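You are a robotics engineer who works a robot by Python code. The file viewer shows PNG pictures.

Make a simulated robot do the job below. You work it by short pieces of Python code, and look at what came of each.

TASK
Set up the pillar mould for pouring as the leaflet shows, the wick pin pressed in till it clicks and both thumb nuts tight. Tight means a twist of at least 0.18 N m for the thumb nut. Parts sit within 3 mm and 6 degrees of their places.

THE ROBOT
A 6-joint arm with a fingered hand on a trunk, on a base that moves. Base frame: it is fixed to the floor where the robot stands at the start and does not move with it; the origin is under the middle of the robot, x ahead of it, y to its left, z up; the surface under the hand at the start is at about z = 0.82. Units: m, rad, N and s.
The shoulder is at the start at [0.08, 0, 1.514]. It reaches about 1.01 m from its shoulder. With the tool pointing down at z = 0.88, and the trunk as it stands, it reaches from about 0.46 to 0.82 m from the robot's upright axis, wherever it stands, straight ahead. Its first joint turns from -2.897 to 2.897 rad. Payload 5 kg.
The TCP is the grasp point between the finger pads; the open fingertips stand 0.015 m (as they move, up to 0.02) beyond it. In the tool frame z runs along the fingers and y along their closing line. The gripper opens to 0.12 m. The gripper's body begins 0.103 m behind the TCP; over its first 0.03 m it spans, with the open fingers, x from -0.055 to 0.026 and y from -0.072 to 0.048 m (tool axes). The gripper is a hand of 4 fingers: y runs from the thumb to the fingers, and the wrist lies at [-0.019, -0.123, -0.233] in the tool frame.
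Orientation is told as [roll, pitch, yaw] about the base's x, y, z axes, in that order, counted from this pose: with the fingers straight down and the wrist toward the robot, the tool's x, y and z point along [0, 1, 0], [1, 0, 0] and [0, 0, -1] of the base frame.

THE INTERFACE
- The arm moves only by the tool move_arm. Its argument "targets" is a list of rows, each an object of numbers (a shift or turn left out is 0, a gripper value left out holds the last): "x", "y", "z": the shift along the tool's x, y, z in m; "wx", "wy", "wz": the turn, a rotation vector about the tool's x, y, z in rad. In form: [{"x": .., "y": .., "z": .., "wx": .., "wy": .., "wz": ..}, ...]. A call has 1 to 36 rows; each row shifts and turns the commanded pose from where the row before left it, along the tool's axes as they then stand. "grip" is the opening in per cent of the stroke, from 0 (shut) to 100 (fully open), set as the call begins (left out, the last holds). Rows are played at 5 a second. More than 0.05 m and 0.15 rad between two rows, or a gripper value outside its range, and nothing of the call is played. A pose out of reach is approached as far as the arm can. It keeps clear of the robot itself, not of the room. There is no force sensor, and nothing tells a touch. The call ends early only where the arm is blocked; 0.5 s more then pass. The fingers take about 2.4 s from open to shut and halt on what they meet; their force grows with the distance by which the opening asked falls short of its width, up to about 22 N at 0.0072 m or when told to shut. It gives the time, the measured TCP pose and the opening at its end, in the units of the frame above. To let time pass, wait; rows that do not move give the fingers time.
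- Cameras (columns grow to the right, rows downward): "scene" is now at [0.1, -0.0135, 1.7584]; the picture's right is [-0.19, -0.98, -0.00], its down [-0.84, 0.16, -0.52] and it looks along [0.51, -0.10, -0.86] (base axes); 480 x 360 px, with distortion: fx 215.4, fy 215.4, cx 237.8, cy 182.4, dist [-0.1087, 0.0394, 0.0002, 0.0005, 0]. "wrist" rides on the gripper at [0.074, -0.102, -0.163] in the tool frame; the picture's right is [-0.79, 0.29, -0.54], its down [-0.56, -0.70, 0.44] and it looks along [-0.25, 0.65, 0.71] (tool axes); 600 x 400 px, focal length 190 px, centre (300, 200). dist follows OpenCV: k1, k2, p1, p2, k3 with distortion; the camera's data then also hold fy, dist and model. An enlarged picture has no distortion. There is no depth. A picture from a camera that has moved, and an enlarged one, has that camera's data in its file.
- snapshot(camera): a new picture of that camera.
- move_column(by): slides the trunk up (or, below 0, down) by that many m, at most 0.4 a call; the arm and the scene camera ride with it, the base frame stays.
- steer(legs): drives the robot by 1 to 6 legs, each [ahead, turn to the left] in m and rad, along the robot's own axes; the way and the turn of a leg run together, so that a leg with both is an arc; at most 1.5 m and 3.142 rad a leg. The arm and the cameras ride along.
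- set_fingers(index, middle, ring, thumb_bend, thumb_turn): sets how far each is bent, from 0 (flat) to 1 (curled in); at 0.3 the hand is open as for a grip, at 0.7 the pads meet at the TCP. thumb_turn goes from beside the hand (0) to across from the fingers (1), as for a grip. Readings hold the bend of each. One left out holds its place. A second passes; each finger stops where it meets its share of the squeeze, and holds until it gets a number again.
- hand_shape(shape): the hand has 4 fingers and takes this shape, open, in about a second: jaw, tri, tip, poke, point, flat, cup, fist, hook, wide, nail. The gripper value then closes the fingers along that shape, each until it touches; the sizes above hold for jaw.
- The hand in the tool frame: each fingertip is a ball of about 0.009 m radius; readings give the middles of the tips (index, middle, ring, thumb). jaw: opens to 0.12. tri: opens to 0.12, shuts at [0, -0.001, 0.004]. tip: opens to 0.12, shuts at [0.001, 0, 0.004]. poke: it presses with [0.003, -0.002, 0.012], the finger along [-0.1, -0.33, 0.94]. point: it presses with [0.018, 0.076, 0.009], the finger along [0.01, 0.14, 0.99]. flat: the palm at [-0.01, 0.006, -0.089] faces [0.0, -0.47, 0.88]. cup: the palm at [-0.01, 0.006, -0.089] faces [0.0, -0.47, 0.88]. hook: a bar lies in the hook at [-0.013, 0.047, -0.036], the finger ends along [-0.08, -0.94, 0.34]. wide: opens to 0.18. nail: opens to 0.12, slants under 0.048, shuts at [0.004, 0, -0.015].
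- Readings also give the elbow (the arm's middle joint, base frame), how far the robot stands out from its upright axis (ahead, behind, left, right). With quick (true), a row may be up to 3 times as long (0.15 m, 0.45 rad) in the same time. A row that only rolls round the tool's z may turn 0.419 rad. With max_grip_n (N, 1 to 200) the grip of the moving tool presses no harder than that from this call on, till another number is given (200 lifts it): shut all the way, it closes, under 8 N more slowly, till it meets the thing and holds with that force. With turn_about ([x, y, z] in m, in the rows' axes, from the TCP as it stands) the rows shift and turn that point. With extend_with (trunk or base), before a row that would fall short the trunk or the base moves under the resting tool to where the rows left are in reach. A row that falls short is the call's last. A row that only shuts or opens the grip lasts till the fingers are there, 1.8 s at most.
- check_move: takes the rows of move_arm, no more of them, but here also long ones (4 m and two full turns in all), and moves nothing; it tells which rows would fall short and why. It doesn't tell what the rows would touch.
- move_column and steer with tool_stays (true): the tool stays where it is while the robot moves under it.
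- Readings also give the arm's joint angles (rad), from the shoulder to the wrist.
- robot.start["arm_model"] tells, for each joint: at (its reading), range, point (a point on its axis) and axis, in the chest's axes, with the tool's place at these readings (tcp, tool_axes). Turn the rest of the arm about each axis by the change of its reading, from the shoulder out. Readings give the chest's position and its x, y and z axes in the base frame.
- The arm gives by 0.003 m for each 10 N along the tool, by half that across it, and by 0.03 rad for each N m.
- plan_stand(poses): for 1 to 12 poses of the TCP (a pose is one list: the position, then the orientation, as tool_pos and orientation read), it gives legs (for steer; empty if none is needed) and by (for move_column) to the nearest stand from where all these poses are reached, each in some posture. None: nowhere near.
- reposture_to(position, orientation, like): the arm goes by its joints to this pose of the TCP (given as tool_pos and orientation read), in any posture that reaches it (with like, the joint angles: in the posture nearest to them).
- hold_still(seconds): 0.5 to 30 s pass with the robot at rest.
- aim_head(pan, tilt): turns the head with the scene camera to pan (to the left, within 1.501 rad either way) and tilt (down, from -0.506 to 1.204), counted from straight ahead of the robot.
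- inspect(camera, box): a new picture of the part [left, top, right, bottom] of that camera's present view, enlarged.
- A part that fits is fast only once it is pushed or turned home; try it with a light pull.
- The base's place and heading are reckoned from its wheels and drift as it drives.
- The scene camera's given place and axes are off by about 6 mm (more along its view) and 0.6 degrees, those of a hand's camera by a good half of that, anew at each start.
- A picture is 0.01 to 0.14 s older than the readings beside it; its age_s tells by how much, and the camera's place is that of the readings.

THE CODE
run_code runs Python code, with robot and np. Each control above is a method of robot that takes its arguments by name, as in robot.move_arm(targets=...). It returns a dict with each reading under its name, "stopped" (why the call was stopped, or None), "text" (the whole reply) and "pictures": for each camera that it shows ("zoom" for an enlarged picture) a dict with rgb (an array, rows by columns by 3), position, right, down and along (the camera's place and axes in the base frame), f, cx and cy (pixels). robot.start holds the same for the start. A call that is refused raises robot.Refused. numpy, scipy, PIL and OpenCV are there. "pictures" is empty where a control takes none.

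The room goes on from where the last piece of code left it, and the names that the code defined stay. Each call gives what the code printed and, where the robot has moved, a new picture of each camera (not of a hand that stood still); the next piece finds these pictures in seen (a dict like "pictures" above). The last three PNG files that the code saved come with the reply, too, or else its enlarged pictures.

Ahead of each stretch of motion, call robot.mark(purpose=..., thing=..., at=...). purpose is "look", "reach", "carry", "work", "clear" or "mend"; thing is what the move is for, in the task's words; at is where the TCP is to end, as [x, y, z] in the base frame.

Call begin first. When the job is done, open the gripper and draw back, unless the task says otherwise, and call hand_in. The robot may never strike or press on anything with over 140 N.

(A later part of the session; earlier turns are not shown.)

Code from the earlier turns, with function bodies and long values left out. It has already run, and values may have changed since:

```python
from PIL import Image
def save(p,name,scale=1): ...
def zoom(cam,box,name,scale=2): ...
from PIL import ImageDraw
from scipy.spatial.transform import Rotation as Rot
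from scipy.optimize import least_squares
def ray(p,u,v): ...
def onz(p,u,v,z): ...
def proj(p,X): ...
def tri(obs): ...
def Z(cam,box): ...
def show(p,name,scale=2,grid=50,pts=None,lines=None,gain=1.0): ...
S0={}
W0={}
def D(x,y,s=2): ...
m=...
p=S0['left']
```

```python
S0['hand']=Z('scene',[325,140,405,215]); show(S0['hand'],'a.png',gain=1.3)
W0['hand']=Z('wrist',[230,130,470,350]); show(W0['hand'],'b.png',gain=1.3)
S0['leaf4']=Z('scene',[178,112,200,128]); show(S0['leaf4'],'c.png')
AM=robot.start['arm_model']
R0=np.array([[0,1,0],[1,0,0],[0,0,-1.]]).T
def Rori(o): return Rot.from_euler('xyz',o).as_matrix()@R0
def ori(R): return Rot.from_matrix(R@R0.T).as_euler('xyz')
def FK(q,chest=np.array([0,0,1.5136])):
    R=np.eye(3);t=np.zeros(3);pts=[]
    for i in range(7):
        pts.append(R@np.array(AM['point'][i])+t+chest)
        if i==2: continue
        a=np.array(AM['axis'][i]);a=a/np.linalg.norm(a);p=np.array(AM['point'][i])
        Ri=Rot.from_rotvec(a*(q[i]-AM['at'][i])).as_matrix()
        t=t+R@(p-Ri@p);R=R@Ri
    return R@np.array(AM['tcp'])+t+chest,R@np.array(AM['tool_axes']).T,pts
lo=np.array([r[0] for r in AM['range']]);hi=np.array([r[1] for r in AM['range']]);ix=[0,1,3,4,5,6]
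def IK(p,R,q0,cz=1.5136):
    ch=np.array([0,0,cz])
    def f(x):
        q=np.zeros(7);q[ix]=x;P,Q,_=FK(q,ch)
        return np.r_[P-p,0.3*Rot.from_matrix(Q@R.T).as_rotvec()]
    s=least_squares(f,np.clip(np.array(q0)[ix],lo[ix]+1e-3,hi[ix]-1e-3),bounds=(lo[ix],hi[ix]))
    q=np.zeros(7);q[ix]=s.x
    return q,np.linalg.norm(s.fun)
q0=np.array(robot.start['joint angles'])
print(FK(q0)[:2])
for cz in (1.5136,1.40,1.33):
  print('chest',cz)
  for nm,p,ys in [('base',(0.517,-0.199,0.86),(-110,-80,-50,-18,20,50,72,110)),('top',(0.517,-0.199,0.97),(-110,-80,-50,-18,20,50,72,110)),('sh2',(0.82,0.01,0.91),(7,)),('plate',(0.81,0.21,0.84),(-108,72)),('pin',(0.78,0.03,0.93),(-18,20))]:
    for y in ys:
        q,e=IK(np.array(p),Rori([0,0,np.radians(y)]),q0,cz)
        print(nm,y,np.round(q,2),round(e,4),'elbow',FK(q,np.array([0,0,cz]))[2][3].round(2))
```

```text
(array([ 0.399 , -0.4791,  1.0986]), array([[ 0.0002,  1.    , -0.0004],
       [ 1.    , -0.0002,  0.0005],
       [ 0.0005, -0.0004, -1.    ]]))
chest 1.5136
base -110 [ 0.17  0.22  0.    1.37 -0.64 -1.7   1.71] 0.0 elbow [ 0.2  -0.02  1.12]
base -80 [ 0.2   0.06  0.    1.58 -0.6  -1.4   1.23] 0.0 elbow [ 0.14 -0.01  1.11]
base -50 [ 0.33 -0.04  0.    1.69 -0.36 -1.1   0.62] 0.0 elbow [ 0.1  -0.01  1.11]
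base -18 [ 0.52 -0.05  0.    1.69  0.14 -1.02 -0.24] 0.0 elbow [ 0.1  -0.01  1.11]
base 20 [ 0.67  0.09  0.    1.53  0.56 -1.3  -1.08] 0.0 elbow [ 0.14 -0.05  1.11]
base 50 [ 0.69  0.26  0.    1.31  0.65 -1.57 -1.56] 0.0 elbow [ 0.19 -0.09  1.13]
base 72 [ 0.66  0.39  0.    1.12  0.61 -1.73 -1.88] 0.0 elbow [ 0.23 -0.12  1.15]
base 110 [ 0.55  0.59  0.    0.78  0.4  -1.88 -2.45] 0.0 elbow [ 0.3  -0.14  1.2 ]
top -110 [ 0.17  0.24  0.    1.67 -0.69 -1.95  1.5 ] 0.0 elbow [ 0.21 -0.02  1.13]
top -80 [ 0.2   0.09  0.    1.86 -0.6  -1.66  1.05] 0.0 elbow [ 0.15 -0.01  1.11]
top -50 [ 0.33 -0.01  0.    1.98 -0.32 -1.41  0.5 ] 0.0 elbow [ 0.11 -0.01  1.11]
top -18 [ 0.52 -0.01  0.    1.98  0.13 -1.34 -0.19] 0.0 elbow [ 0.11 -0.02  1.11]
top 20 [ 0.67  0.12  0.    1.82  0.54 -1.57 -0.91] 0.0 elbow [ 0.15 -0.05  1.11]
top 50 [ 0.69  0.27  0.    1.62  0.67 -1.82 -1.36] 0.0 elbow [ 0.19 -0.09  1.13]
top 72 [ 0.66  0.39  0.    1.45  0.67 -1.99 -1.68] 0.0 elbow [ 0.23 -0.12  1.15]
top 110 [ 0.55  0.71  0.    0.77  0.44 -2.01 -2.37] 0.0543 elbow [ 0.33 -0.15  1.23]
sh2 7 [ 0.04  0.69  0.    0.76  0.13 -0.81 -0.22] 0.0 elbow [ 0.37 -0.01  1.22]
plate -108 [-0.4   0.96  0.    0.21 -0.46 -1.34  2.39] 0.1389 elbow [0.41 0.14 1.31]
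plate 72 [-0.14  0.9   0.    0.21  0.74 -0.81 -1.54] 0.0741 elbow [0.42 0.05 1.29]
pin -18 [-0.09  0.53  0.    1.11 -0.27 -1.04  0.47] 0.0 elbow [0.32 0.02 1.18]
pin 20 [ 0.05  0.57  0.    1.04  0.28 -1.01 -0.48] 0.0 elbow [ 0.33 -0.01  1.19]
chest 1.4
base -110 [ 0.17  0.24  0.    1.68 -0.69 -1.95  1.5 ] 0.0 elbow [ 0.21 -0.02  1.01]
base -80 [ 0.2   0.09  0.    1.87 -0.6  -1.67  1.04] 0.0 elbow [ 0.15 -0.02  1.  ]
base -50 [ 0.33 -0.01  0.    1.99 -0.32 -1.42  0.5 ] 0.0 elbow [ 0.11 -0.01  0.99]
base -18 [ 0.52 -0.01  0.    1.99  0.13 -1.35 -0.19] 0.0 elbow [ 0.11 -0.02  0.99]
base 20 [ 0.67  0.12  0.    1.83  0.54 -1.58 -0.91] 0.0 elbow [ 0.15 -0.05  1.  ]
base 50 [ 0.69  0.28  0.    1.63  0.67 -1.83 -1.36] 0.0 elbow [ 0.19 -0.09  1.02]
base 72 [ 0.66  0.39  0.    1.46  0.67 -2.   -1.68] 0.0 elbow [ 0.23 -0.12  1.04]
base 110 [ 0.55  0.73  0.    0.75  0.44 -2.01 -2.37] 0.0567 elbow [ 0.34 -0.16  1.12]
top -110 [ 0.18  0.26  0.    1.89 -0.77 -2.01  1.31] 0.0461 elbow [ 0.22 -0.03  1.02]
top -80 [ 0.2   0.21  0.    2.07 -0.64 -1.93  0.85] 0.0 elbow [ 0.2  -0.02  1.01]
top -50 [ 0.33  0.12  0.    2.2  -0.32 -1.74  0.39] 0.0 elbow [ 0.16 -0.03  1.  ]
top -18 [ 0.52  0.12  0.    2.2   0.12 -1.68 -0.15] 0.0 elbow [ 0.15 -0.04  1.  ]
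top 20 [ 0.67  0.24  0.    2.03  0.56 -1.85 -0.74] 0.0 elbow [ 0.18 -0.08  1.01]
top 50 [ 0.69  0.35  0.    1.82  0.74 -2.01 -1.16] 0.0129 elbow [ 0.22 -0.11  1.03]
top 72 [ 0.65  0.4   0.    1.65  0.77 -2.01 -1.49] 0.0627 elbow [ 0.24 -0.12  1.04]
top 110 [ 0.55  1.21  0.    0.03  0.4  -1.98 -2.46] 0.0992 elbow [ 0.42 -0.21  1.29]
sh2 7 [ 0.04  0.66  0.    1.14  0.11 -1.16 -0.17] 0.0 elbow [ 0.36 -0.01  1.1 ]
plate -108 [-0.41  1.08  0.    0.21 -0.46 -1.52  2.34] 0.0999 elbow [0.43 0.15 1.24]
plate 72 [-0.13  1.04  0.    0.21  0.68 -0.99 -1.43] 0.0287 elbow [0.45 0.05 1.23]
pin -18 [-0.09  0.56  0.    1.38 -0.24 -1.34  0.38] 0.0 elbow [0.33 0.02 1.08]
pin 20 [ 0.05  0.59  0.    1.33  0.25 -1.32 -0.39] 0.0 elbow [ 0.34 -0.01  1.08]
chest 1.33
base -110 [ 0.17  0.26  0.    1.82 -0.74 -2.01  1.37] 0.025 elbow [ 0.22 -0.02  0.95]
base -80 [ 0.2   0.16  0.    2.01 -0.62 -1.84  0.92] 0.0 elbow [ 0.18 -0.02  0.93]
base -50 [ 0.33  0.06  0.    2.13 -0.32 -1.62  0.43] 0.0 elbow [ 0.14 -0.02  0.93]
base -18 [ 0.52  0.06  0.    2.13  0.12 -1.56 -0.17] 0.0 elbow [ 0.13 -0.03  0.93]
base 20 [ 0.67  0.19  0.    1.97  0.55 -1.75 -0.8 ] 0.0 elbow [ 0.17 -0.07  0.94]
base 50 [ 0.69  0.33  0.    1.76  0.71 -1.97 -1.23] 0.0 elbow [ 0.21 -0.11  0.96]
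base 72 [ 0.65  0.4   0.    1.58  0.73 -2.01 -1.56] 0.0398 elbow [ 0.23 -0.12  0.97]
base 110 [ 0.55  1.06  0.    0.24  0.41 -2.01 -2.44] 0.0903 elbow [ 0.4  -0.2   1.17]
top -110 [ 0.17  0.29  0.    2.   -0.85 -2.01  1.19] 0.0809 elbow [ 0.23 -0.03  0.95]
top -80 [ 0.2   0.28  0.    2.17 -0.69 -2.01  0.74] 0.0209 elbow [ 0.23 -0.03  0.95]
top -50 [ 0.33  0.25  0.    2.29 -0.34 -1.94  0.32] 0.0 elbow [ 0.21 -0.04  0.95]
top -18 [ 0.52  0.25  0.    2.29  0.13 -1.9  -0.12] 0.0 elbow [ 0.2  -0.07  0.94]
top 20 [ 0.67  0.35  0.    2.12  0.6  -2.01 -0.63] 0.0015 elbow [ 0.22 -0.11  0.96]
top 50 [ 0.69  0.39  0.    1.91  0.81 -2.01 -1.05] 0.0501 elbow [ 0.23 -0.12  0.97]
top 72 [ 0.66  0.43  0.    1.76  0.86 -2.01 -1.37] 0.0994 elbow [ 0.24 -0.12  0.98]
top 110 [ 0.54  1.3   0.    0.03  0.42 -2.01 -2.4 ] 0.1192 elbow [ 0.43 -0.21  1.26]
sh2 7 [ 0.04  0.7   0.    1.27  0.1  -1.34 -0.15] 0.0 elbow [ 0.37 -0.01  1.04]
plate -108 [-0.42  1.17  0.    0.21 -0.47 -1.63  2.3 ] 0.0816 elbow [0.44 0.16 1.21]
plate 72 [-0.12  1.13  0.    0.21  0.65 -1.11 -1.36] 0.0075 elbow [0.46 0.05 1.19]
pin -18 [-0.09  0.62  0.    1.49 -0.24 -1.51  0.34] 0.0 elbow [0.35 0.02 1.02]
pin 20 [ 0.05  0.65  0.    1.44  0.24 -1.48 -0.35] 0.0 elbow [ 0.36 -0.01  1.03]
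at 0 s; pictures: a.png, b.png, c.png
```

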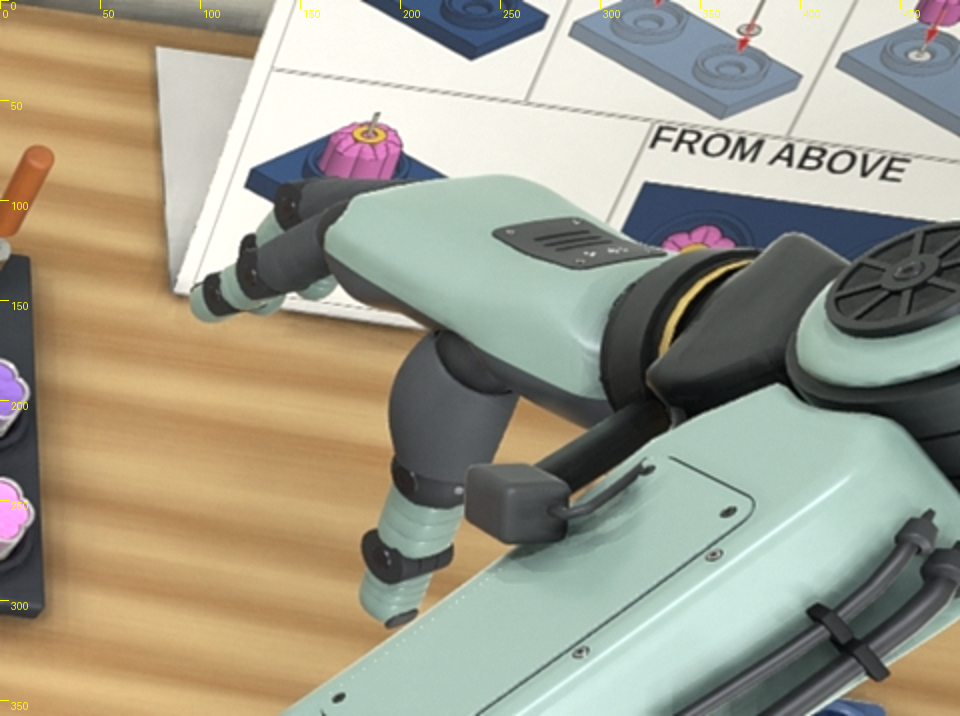

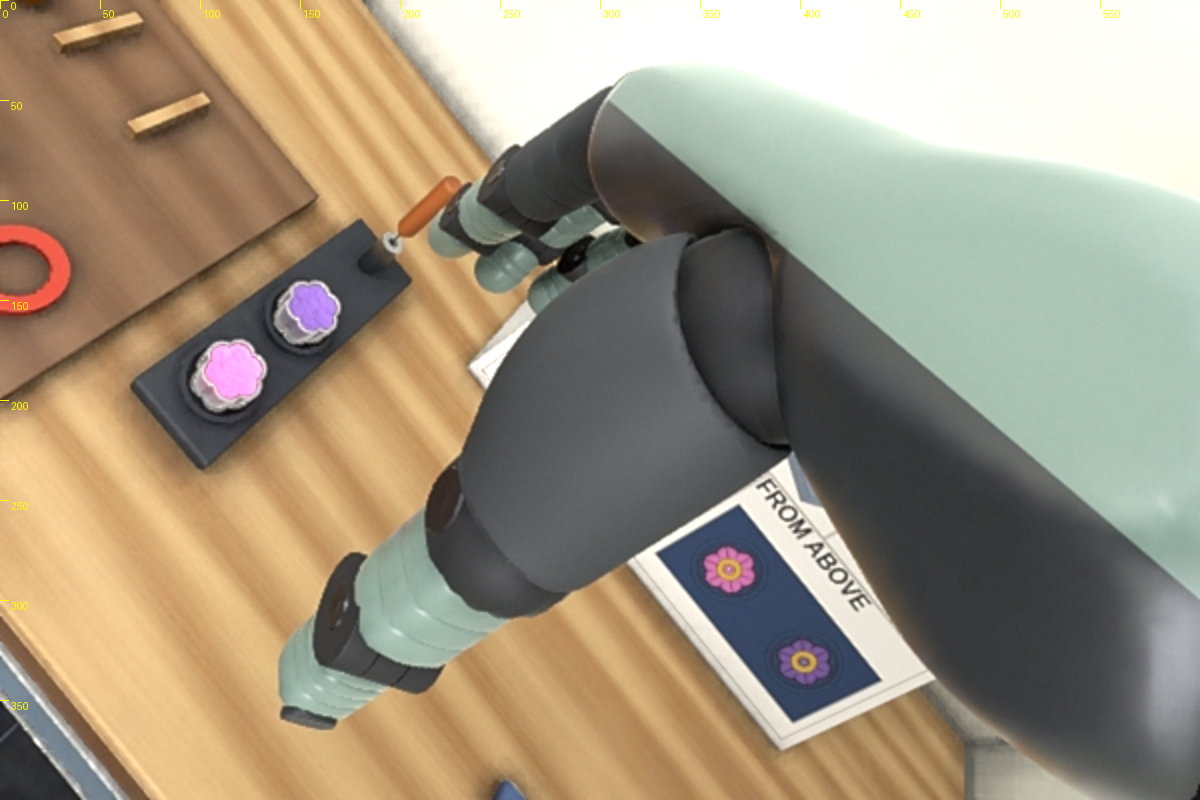

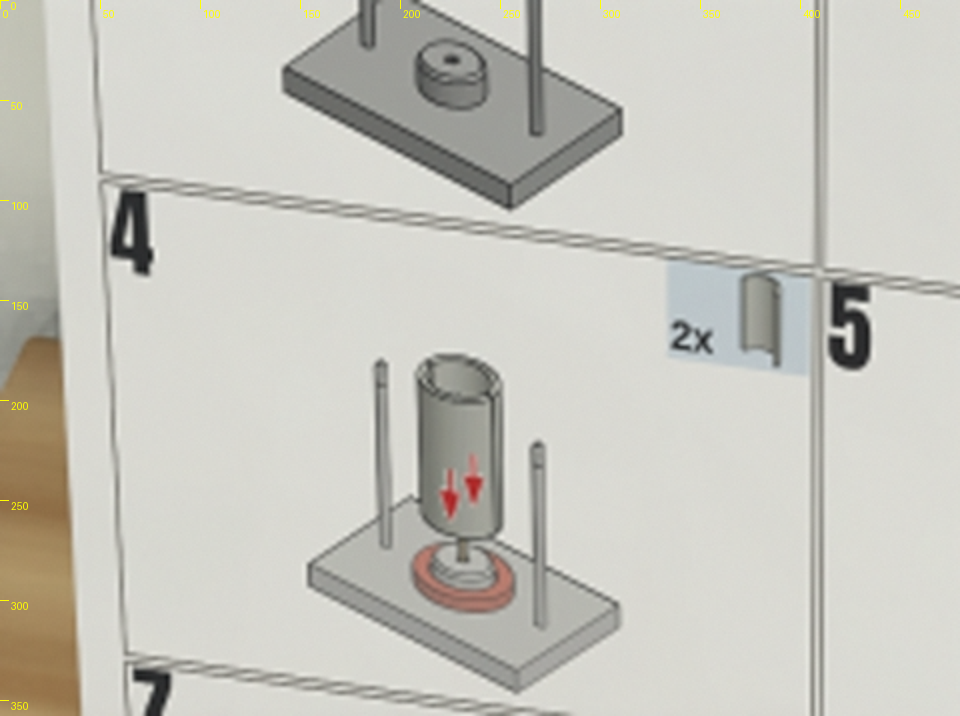

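```python
from scipy.spatial.transform import Slerp
C={'p':np.array([0.4,-0.48,1.099]),'R':R0.copy()}
LOG=[]
def RY(yaw,pitch=0,roll=0): return Rori([np.radians(roll),np.radians(pitch),np.radians(yaw)])
def rows_for(poses,p=None,R=None):
    p=C['p'].copy() if p is None else p; R=C['R'].copy() if R is None else R; out=[]
    for P,Q in poses:
        d=R.T@(P-p); w=Rot.from_matrix(R.T@Q).as_rotvec()
        out.append(dict(zip(('x','y','z','wx','wy','wz'),[float(a) for a in np.r_[d,w]])))
        p,R=P,Q
    return out
def path(wps,step=0.035,rstep=0.11,ease=True,blend=0.0):
    """wps: list of (pos,R); eased path through them, corners rounded by blend (m)"""
    P=[C['p']]+[np.array(w[0],float) for w in wps]; Q=[C['R']]+[w[1] for w in wps]
    cost=[max(np.linalg.norm(P[i+1]-P[i])/step,np.linalg.norm(Rot.from_matrix(Q[i].T@Q[i+1]).as_rotvec())/rstep,1e-6) for i in range(len(P)-1)]
    s=np.r_[0,np.cumsum(cost)]; tot=s[-1]
    sl=Slerp(s,Rot.from_matrix(np.array(Q))); Pa=np.array(P)
    at=lambda t:np.array([np.interp(t,s,Pa[:,k]) for k in range(3)])
    if ease and tot>1.5:
        n=int(np.ceil(tot+1.4)); w=np.ones(n); w[0]=w[-1]=0.45
        if n>4: w[1]=w[-2]=0.85
        ts=np.cumsum(w)/w.sum()*tot
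    else:
        n=max(1,int(np.ceil(tot-1e-6))); ts=np.arange(1,n+1)/n*tot
    out=[]
    for t in ts:
        t=min(t,tot); b=min(blend/step,t,tot-t)
        pp=np.mean([at(u) for u in np.linspace(t-b,t+b,9)],0) if b>0 else at(t)
        out.append((pp,sl(t).as_matrix()))
    return out
def brief(r):
    print('t',r['t'],'stopped',r['stopped'],'\n pos',np.array(r['tool_pos']),'cmd',C['p'],'ori',np.degrees(r['orientation']).round(2),'cmd',np.degrees(ori(C['R'])).round(2),'\n w',r['width'],'bend',r['bend'],'q',r['joint angles'],'chest',r['chest position'],'\n tips',r['fingertips'])
def play(poses,**kw):
    global last
    rows=rows_for(poses)
    r=robot.move_arm(targets=rows,**kw)
    C['p'],C['R']=poses[-1][0].copy(),poses[-1][1].copy()
    last=r; LOG.append((C['p'].copy(),C['R'].copy(),r)); brief(r)
    if r['stopped']: print(r['text'])
    return r
def go(wps,step=0.035,rstep=0.11,ease=True,blend=0.0,**kw): return play(path(wps,step,rstep,ease,blend),**kw)
def chk(wps,**k):
    rows=rows_for([(np.array(a,float),b) for a,b in wps]); print(robot.check_move(targets=rows)['text'])
def G(w): return float(np.clip(w/0.12*100,0,100))
def zat(cam,X,half,full=None):
    """zoom on world point X; half = half width in px of the full picture"""
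    p=robot.snapshot(camera=cam)['pictures'][cam] if full is None else full
    Xc=np.array([p['right'],p['down'],p['along']])@(np.array(X)-p['position']); x,y=Xc[:2]/Xc[2]
    if 'dist' in p:
        k1,k2=p['dist'][:2]; r2=x*x+y*y; s=1+k1*r2+k2*r2*r2; x,y=x*s,y*s
    u,v=p['cx']+p['f']*x,p['cy']+p['f']*y; H,W=p['rgb'].shape[:2]; hv=half*H/W
    u=np.clip(u,half,W-half); v=np.clip(v,hv,H-hv)
    return Z(cam,[u-half,v-hv,u+half,v+hv])
# more start views for calibration
W0['leaf']=Z('wrist',[140,0,300,115]); S0['leaf']=Z('scene',[170,88,260,158])
W0['b6']=zat('wrist',(0.517,-0.199,0.87),55); W0['g6']=zat('wrist',(0.491,-0.327,0.847),50)
W0['tips']=Z('wrist',[240,160,380,340])
S0['g6']=zat('scene',(0.50,-0.27,0.85),40)
start=robot.start
chk([((0.485,-0.327,0.99),RY(17))])
robot.mark(purpose='reach',thing='red gasket',at=[0.49,-0.327,0.85])
r=go([((0.48,-0.335,1.0),RY(17))],grip=G(0.085))
```

```text
every row is in reach
fingertips at the last pose, as now bent (base frame): [[0.547, -0.299, 0.987], [0.555, -0.319, 0.986], [0.561, -0.34, 0.991], [0.419, -0.346, 0.989]]
t 1.9 stopped None 
 pos [ 0.4795 -0.3336  0.9987] cmd [ 0.48  -0.335  1.   ] ori [-0.11  0.34 16.73] cmd [ 0.  0. 17.] 
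 w 0.0837 bend [0.42, 0.42, 0.42, 0.43, 0.99] q [0.93, 0.293, 0.0, 1.677, 0.602, -1.695, -1.061] chest [0.0003, 0.0005, 1.5136] 
 tips [[0.0081, 0.0507, 0.0051], [-0.0131, 0.0512, 0.0047], [-0.036, 0.0522, 0.0002], [0.0007, -0.0519, 0.0036]]
at 2 s; pictures: scene, wrist, 024_zoom.png, 025_zoom.png, 027_zoom.png
```

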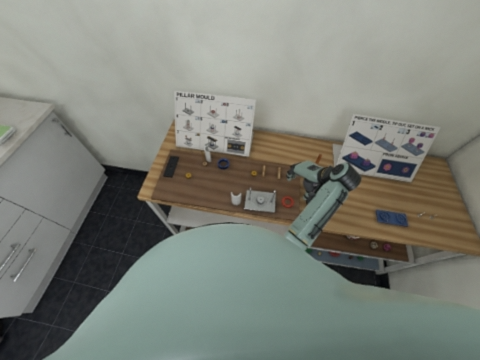

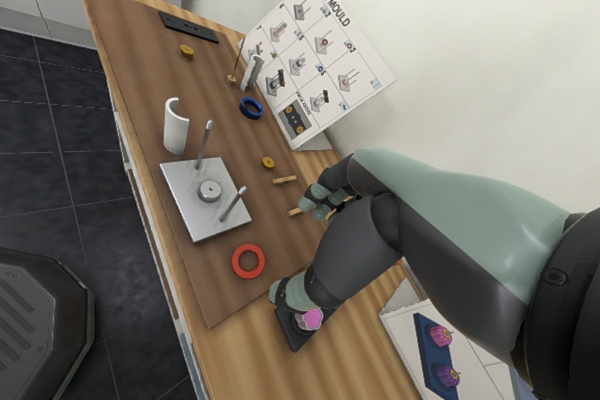

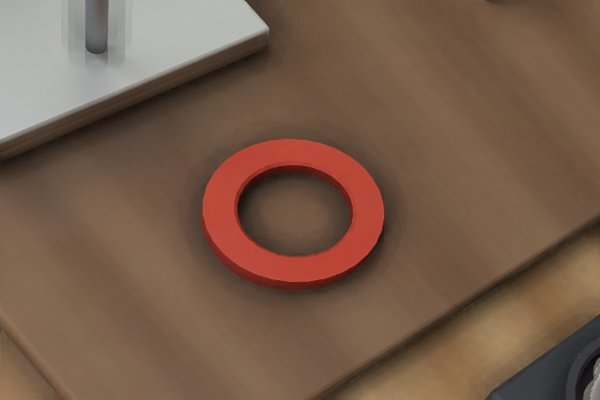

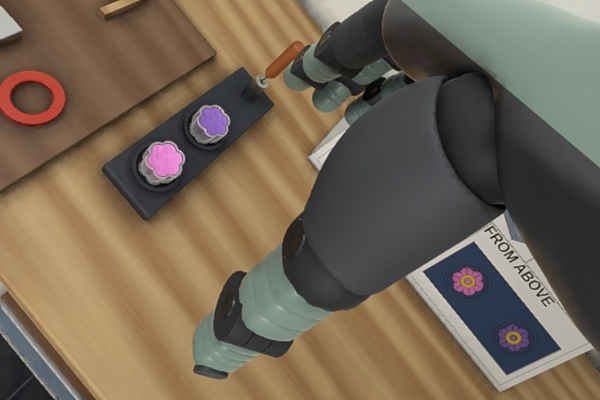

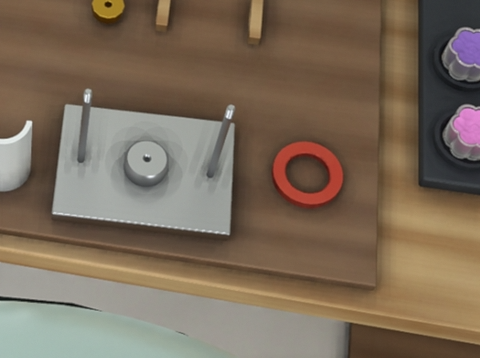

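```python
def camT(p): return np.array(p['position']),np.array([p['right'],p['down'],p['along']]).T
def cam_in_tool(r,p):
    R=Rori(r['orientation']);P=np.array(r['tool_pos']);c,M=camT(p)
    return R.T@(c-P),R.T@M
print(*cam_in_tool(start,start['pictures']['wrist']),sep='\n')
print(*cam_in_tool(r,r['pictures']['wrist']),sep='\n')
print(r['tool_pos'],r['orientation'],r['joint angles'])
for rr in (start,r):
    P,R,_=FK(rr['joint angles'],np.array(rr['chest position'])); print(P,np.degrees(ori(R)))
print({k:v for k,v in seen['scene'].items() if k!='rgb'})
W1={}
W1['base']=Z('wrist',[150,90,280,290]); W1['leaf']=Z('wrist',[225,0,400,160]); W1['left']=Z('wrist',[150,0,280,130])
W1['b6']=zat('wrist',(0.517,-0.199,0.87),65); W1['g6']=zat('wrist',(0.491,-0.327,0.847),50)
show(W1['base'],'a.png');show(W1['left'],'b.png');show(W1['b6'],'c.png')
```

```text
[ 0.0744 -0.102  -0.1639]
[[-0.7866 -0.5629 -0.2539]
 [ 0.2907 -0.7004  0.6519]
 [-0.5448  0.4389  0.7145]]
Traceback (most recent call last):
  File "code9", line 7, in <module>
    print(*cam_in_tool(r,r['pictures']['wrist']),sep='\n')
                         ~~~~~~~~~~~~~^^^^^^^^^
KeyError: 'wrist'
at 2 s; pictures: none, as the robot has not moved
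```

```python
print(r['pictures'].keys())
r1=robot.snapshot(camera='wrist'); print(r1.keys())
print(*cam_in_tool(r,r1['pictures']['wrist']),sep='\n')
print(r['tool_pos'],r['orientation'],r['joint angles'])
for rr in (start,r):
    P,R,_=FK(rr['joint angles'],np.array(rr['chest position'])); print(P,np.degrees(ori(R)))
print({k:v for k,v in seen['scene'].items() if k!='rgb'})
W1={}
W1['base']=Z('wrist',[150,90,280,290]); W1['leaf']=Z('wrist',[225,0,400,160]); W1['left']=Z('wrist',[150,0,280,130])
W1['b6']=zat('wrist',(0.517,-0.199,0.87),80); W1['g6']=zat('wrist',(0.491,-0.327,0.847),50)
show(W1['base'],'a.png');show(W1['left'],'b.png');show(W1['b6'],'c.png')
```

```text
dict_keys([])
dict_keys(['stopped', 'text', 'taken', 'pictures'])
[ 0.0721 -0.1029 -0.1641]
[[-0.7896 -0.5597 -0.2515]
 [ 0.2874 -0.6996  0.6541]
 [-0.5421  0.4442  0.7133]]
[0.4795, -0.3336, 0.9987] [-0.002, 0.006, 0.292] [0.93, 0.293, 0.0, 1.677, 0.602, -1.695, -1.061]
[ 0.3994 -0.4789  1.0986] [ 0.0268  0.0208 -0.0133]
[ 0.4799 -0.3327  0.998 ] [-0.0104  0.2941 16.7772]
{'position': array([ 0.0999, -0.0132,  1.7584]), 'right': array([-0.1854, -0.9827,  0.    ]), 'down': array([-0.8404,  0.1586, -0.5183]), 'along': array([ 0.5093, -0.0961, -0.8552]), 'f': 215.4, 'cx': 237.8, 'cy': 182.4, 'fy': 215.4, 'dist': array([-0.1087,  0.0394,  0.0002,  0.0005,  0.    ]), 'model': 'radial', 'age_s': 0.037}
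at 2 s; pictures: a.png, b.png, c.png
```

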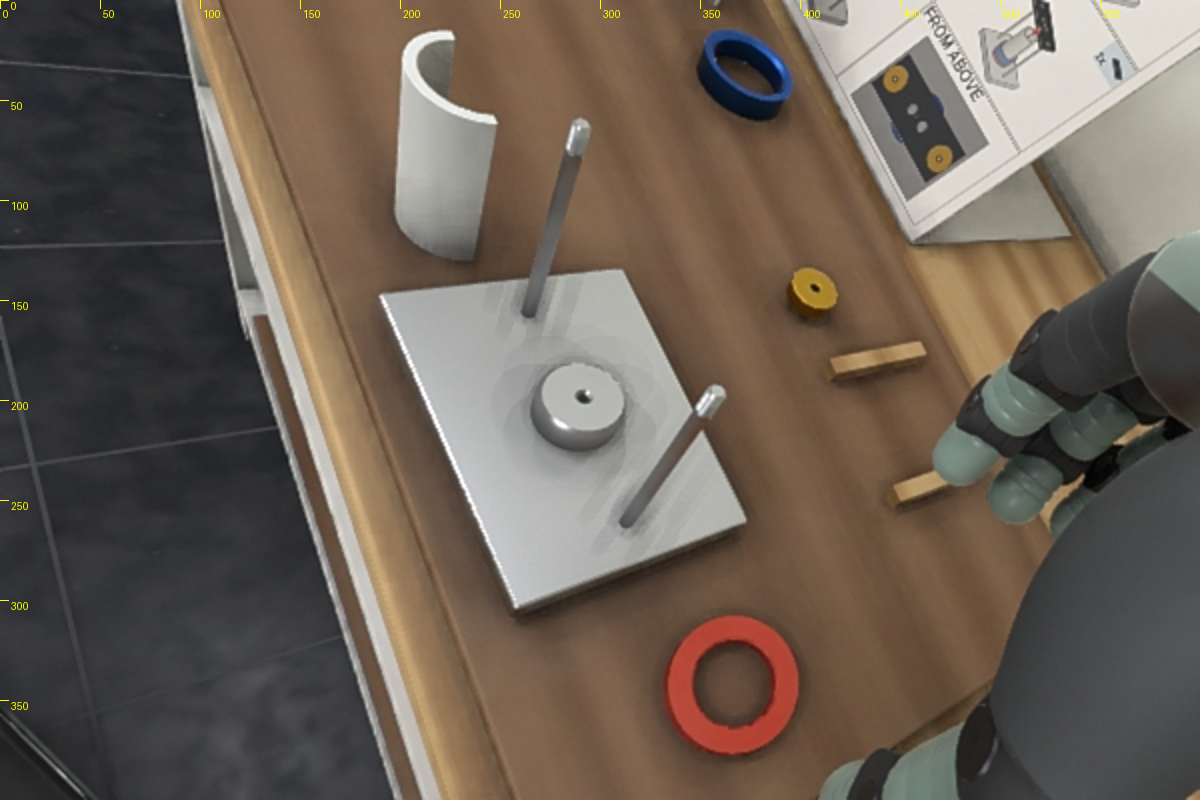

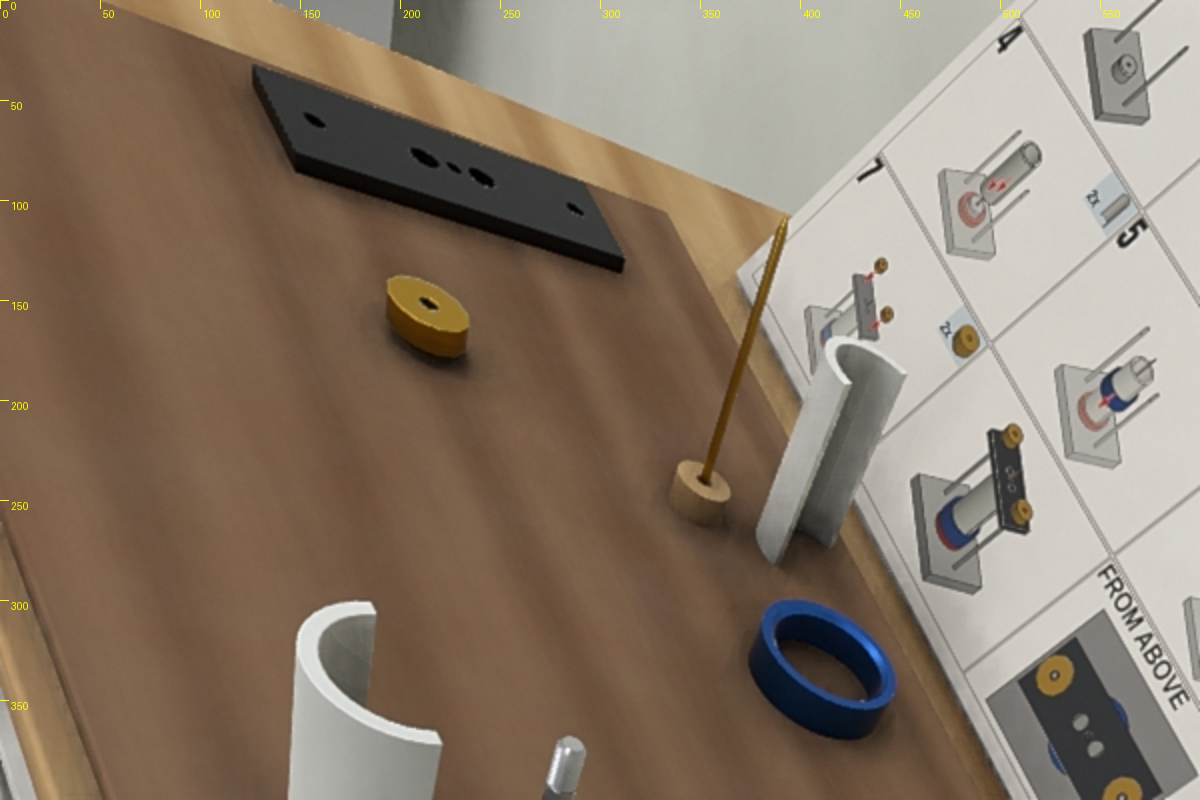

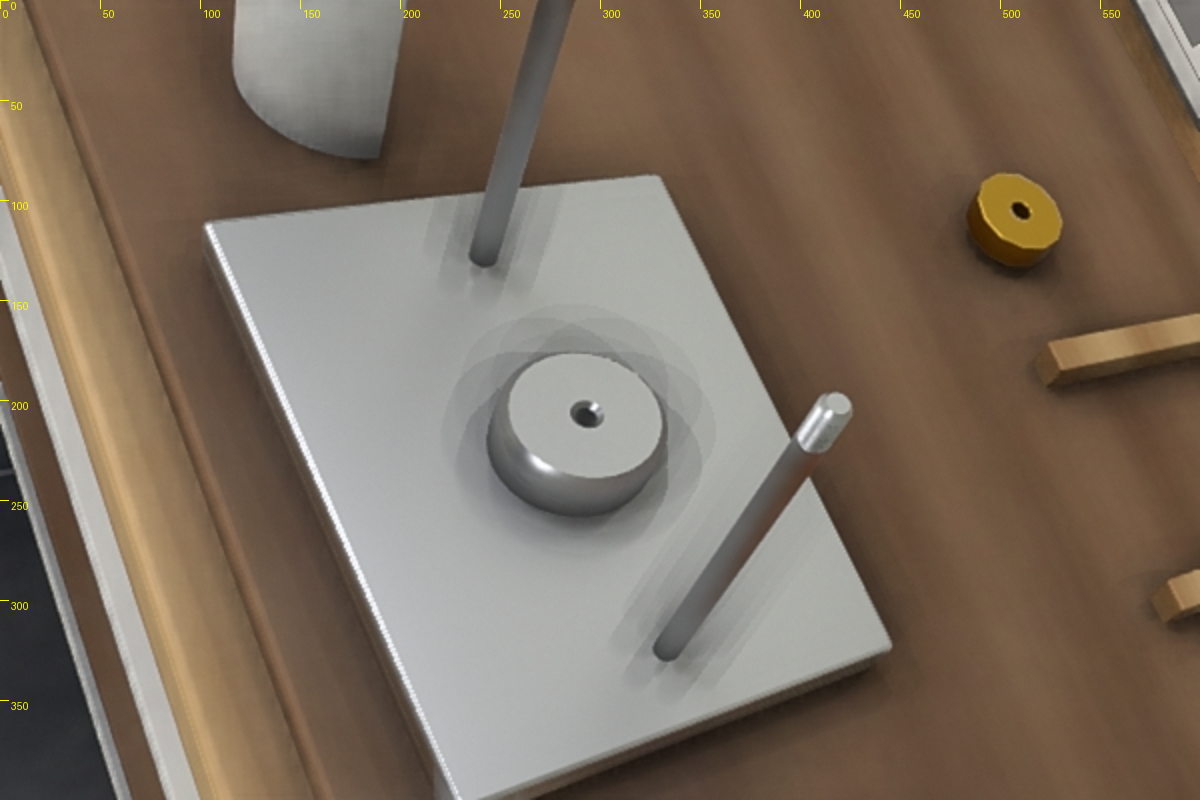

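```python
from scipy.ndimage import map_coordinates, gaussian_filter
def prep(p,sig=0.8):
    if '_g' not in p: p['_g']=np.stack([gaussian_filter(np.sqrt(np.asarray(p['rgb'])[...,k].astype(float)+4)*16,sig) for k in range(3)],-1)
    return p['_g']
def edge_search(p,uv,nrm,search,wt=None,pol=0,prior=1.0):
    g=prep(p); s=np.arange(-search-1,search+1.01,0.25)
    X=uv[:,None,:]+s[None,:,None]*nrm[:,None,:]
    prof=np.stack([map_coordinates(g[...,k],[X[...,1],X[...,0]],order=1,mode='nearest') for k in range(3)],-1)
    d=(prof[:,4:]-prof[:,:-4]); ss=s[2:-2]
    if wt is None: m=np.linalg.norm(d,axis=-1)
    else:
        m=d@np.array(wt,float); m=np.abs(m) if pol==0 else np.maximum(m*pol,0)
    mm=m*np.exp(-0.5*prior*(ss/(search+1e-6))**2)[None]
    i=np.clip(mm.argmax(1),2,len(ss)-3); ar=np.arange(len(i))
    a,b,c=m[ar,i-2],m[ar,i],m[ar,i+2]
    off=np.clip(0.5*(a-c)/np.minimum(a-2*b+c,-1e-6),-1,1)*0.5
    H,W=g.shape[:2]; ok=(uv[:,0]>3)&(uv[:,0]<W-4)&(uv[:,1]>3)&(uv[:,1]<H-4)
    return uv+(ss[i]+off)[:,None]*nrm,b*ok
def circ(c,r,th,R=None):
    X=np.stack([r*np.cos(th),r*np.sin(th),0*th],-1)
    return np.asarray(c)+(X if R is None else X@R.T)
def fit_model(model,x0,searches=(8,4,2.5),minm=4,prior=None,verbose=False):
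    """model(x)-> list of (pic, pts3d (ordered polyline), wt, pol). prior: (x0,sigma)"""
    x=np.array(x0,float)
    for s in searches:
        obs=[]
        for p,X,wt,pol in model(x):
            uv=proj(p,X); t=np.gradient(uv,axis=0); t/=np.linalg.norm(t,axis=1)[:,None]+1e-12
            n=np.stack([t[:,1],-t[:,0]],-1)
            e,mg=edge_search(p,uv,n,s,wt,pol); obs.append((e,n,mg>minm))
        def f(y):
            r=[((proj(c[0],c[1])-e)*n).sum(1)[k] for c,(e,n,k) in zip(model(y),obs)]
            r=np.concatenate(r)
            if prior is not None: r=np.r_[r,(y-prior[0])/prior[1]*0.4]
            return r
        sol=least_squares(f,x,loss='cauchy',f_scale=max(0.4,s/6),x_scale=1e-3); x=sol.x
    res=sol.fun
    fit_model.obs=obs
    try: sd=np.sqrt(np.diag(np.linalg.inv(sol.jac.T@sol.jac)))*0.5
    except Exception: sd=None
    fit_model.sd=sd
    return x,float(np.median(np.abs(res))),len(res)
TH=np.linspace(0,2*np.pi,73)[:-1]
def fit_circle(p,c,r,searches=(8,4,2.5),th=TH,wt=None,pol=0):
    mod=lambda x:[(p,circ((x[0],x[1],c[2]),x[2],th),wt,pol)]
    x,e,n=fit_model(mod,[c[0],c[1],r],searches)
    return np.array([x[0],x[1],c[2]]),x[2],e
def overlay(p,curves,name,scale=2,gain=1.0,pts=None):
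    show(p,name,scale,lines=[proj(p,X) for X in curves],gain=gain,pts=None if pts is None else proj(p,np.array(pts)))
m={'hole':((602,434),(583,397)),'cNL':((322,362),(380,295)),'cFL':((621,302),(623,269)),'cFR':((837,542),(746,521)),'cNR':((589,648),(516,607)),
'postLtop':((470,120),(582,124)),'postRtop':((696,372),(717,391)),'nut':((876,297),(815,289)),'gask':((858,692),(735,683)),
'shellR':((381,135),(494,119)),'shellL':((294,42),(452,36))}
for k,(a,b) in m.items():
    print(k,*tri([(W0['base'],*D(*a)),(W1['base'],*D(*b))]))
for rr,p in ((start,W0['base']),(r,W1['base'])):
    P,R,_=FK(rr['joint angles'],np.array(rr['chest position'])); c,M=camT(p); print(R.T@(c-P),'\n',R.T@M)
```

```text
hole [ 0.5106 -0.2013  0.8743] [0.0007, 0.0007]
cNL [ 0.4859 -0.1217  0.8577] [0.0002, 0.0002]
cFL [ 0.5778 -0.1522  0.8585] [0.0002, 0.0002]
cFR [ 0.5359 -0.2806  0.8569] [0.0007, 0.0007]
cNR [ 0.4455 -0.25    0.8533] [0.0006, 0.0006]
postLtop [ 0.5286 -0.1516  0.9665] [0.0005, 0.0005]
postRtop [ 0.4962 -0.2495  0.9667] [0.0004, 0.0004]
nut [ 0.6667 -0.2068  0.8565] [0.0007, 0.0007]
gask [ 0.4849 -0.3277  0.8511] [0.0005, 0.0005]
shellR [ 0.5356 -0.1092  0.9231] [0.0005, 0.0005]
shellL [ 0.5452 -0.0737  0.9261] [0.0007, 0.0007]
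[ 0.0729 -0.101  -0.1641] 
 [[-0.7882 -0.5613 -0.2526]
 [ 0.2894 -0.7002  0.6527]
 [-0.5432  0.4413  0.7142]]
[ 0.0717 -0.1033 -0.1647] 
 [[-0.7889 -0.5599 -0.2534]
 [ 0.2873 -0.7005  0.6532]
 [-0.5432  0.4426  0.7134]]
at 2 s; pictures: none, as the robot has not moved
```

```python
V=[dict(r=start,cmd=(np.array([0.4,-0.48,1.099]),R0),pics=W0),dict(r=r,cmd=(C['p'].copy(),C['R'].copy()),pics=W1)]
rs=robot.hand_shape(shape='tri'); brief(rs)
r=go([((0.486,-0.328,0.915),RY(17))],grip=G(0.075))
W2={}
W2['base']=Z('wrist',[130,40,330,300]); W2['leaf']=Z('wrist',[225,0,420,150])
W2['b6']=zat('wrist',(0.512,-0.2,0.87),90); W2['g6']=zat('wrist',(0.486,-0.327,0.85),70)
V.append(dict(r=r,cmd=(C['p'].copy(),C['R'].copy()),pics=W2))
S2={'hand':zat('scene',(0.486,-0.3,0.93),45)}
show(W2['base'],'a.png');show(W2['g6'],'b.png');show(S2['hand'],'c.png')
```

```text
t 2.8 stopped None 
 pos [ 0.4795 -0.3341  0.9988] cmd [ 0.48  -0.335  1.   ] ori [ 0.06  0.   16.73] cmd [ 0.  0. 17.] 
 w 0.1129 bend [0.31, 0.31, 0.93, 0.33, 0.97] q [0.932, 0.293, 0.0, 1.677, 0.604, -1.695, -1.061] chest [0.0004, 0.0003, 1.5136] 
 tips [[0.0117, 0.0678, 0.0046], [-0.0108, 0.0687, 0.0045], [-0.0333, -0.0079, -0.0627], [-0.0001, -0.07, 0.0018]]
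t 4.2 stopped None 
 pos [ 0.4849 -0.3271  0.9144] cmd [ 0.486 -0.328  0.915] ori [ 0.11  0.29 16.79] cmd [ 0.  0. 17.] 
 w 0.0701 bend [0.46, 0.47, 0.96, 0.47, 0.99] q [0.913, 0.255, 0.0, 1.482, 0.597, -1.492, -1.18] chest [0.0005, 0.0004, 1.5136] 
 tips [[0.0109, 0.0438, 0.0048], [-0.0114, 0.0441, 0.0038], [-0.0335, -0.0081, -0.067], [-0.0006, -0.044, 0.0048]]
at 4 s; pictures: scene, wrist, a.png, b.png, c.png
```

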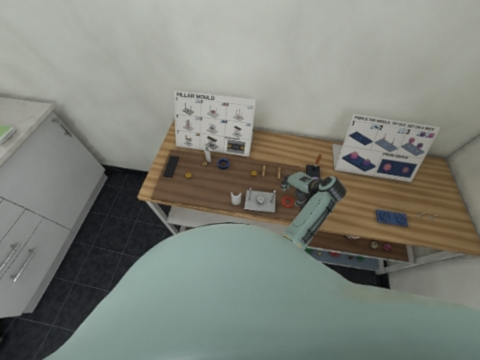

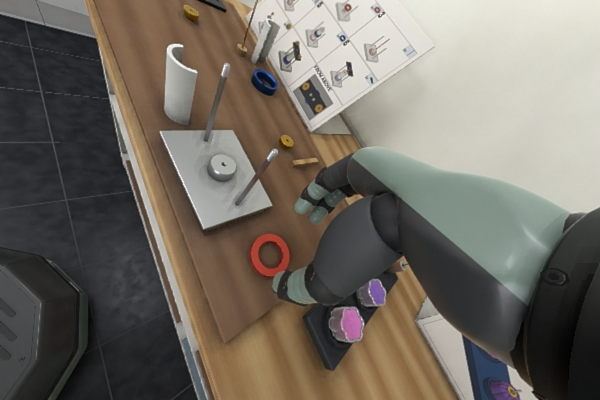

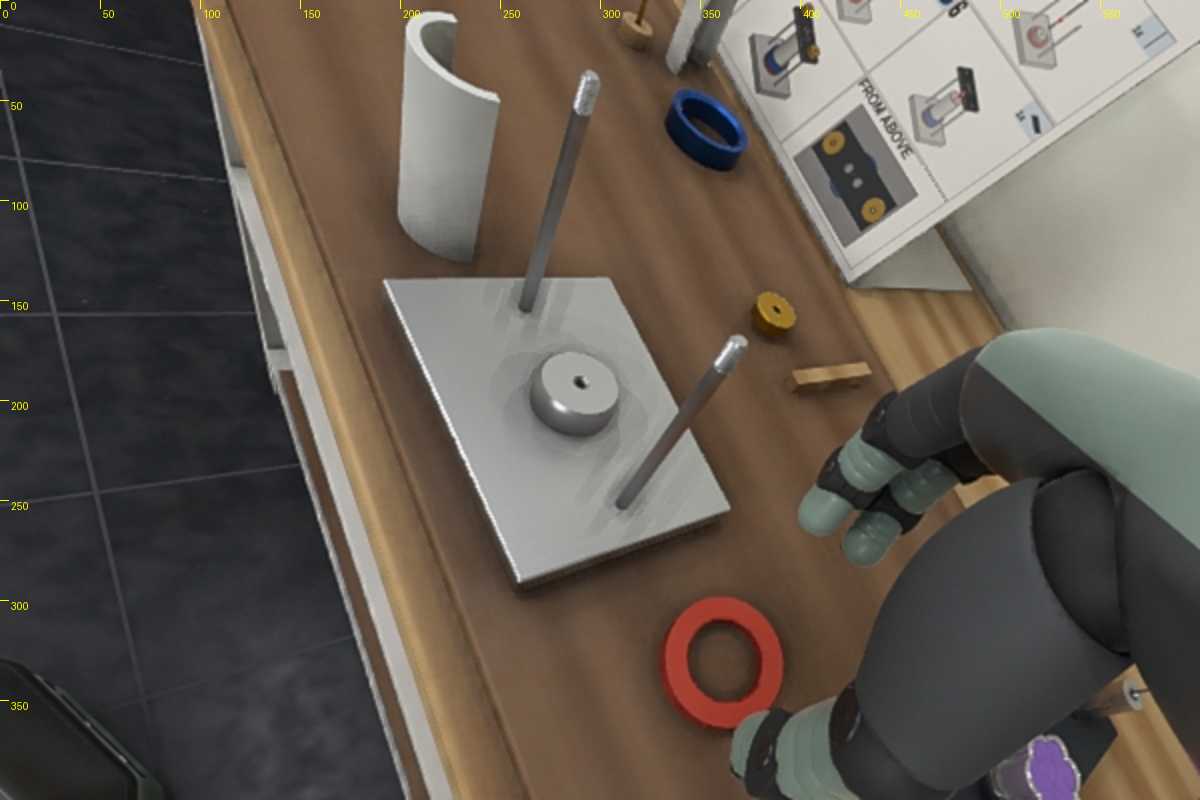

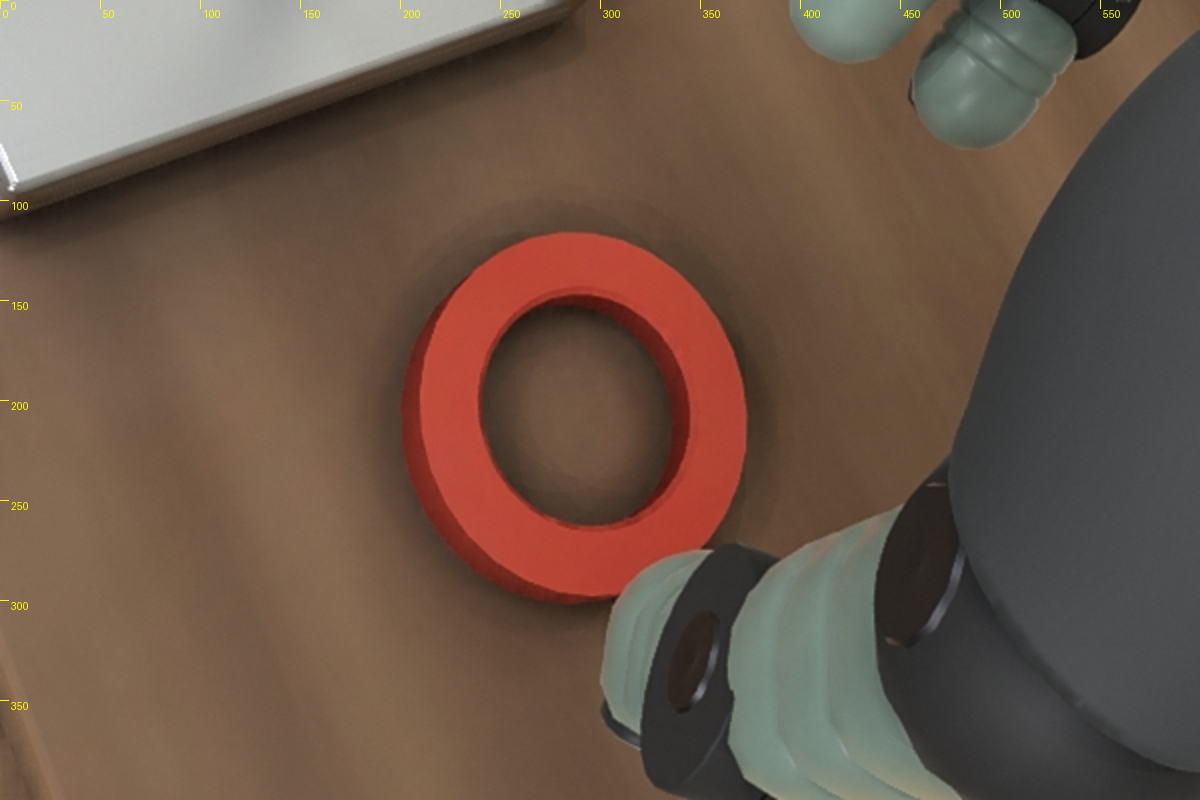

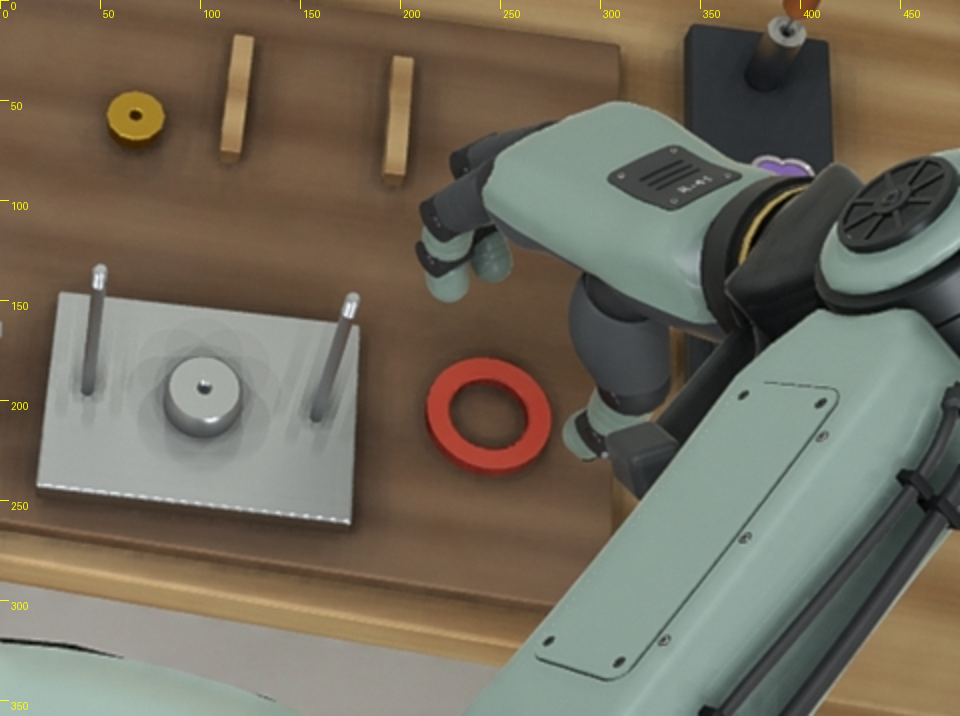

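```python
def ball_pts(p,c,r,adir,span=100,n=30):
    o=np.array(p['position']); v=c-o; d=np.linalg.norm(v); v/=d
    a=adir-v*(adir@v); a/=np.linalg.norm(a); b=np.cross(v,a)
    th=np.radians(np.linspace(-span,span,n))
    return c+r*(np.cos(th)[:,None]*a+np.sin(th)[:,None]*b)
def fit_ball(p,c,adir,span=80,searches=(10,5,2.5),r0=0.009):
    o=np.array(p['position']); v=(c-o)/np.linalg.norm(c-o); e1=np.cross(v,[0,0,1.]);e1/=np.linalg.norm(e1);e2=np.cross(v,e1)
    mod=lambda x:[(p,ball_pts(p,c+x[0]*e1+x[1]*e2,x[2],adir,span),None,0)]
    x,e,n=fit_model(mod,[0,0,r0],searches,prior=(np.array([0,0,r0]),np.array([.01,.01,.0003])))
    return c+x[0]*e1+x[1]*e2,x[2],e
def tips_w(r): return np.array(r['tool_pos'])+np.array(r['fingertips'])@Rori(r['orientation']).T
W2['tips']=zat('wrist',tips_w(r)[0],50)
T=tips_w(r); Rr=Rori(r['orientation'])
cur=[]
for p,nm in ((W2['tips'],'a.png'),(S2['hand'],'b.png')):
    cur=[]
    for i in (0,1):
        cur.append(ball_pts(p,T[i],0.009,Rr@np.array([0,-0.3,1.]),180))
    overlay(p,cur,nm,pts=T)
p=W2['base']
overlay(p,[circ((0.5106,-0.2013,0.8743),0.0155,TH),circ((0.4849,-0.3277,0.8511),0.0275,TH)],'c.png',pts=[(0.4859,-0.1217,0.8577),(0.5778,-0.1522,0.8585),(0.5286,-0.1516,0.9665),(0.4962,-0.2495,0.9667),(0.6667,-0.2068,0.8565)])
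```

```text
at 4 s; pictures: a.png, b.png, c.png
```

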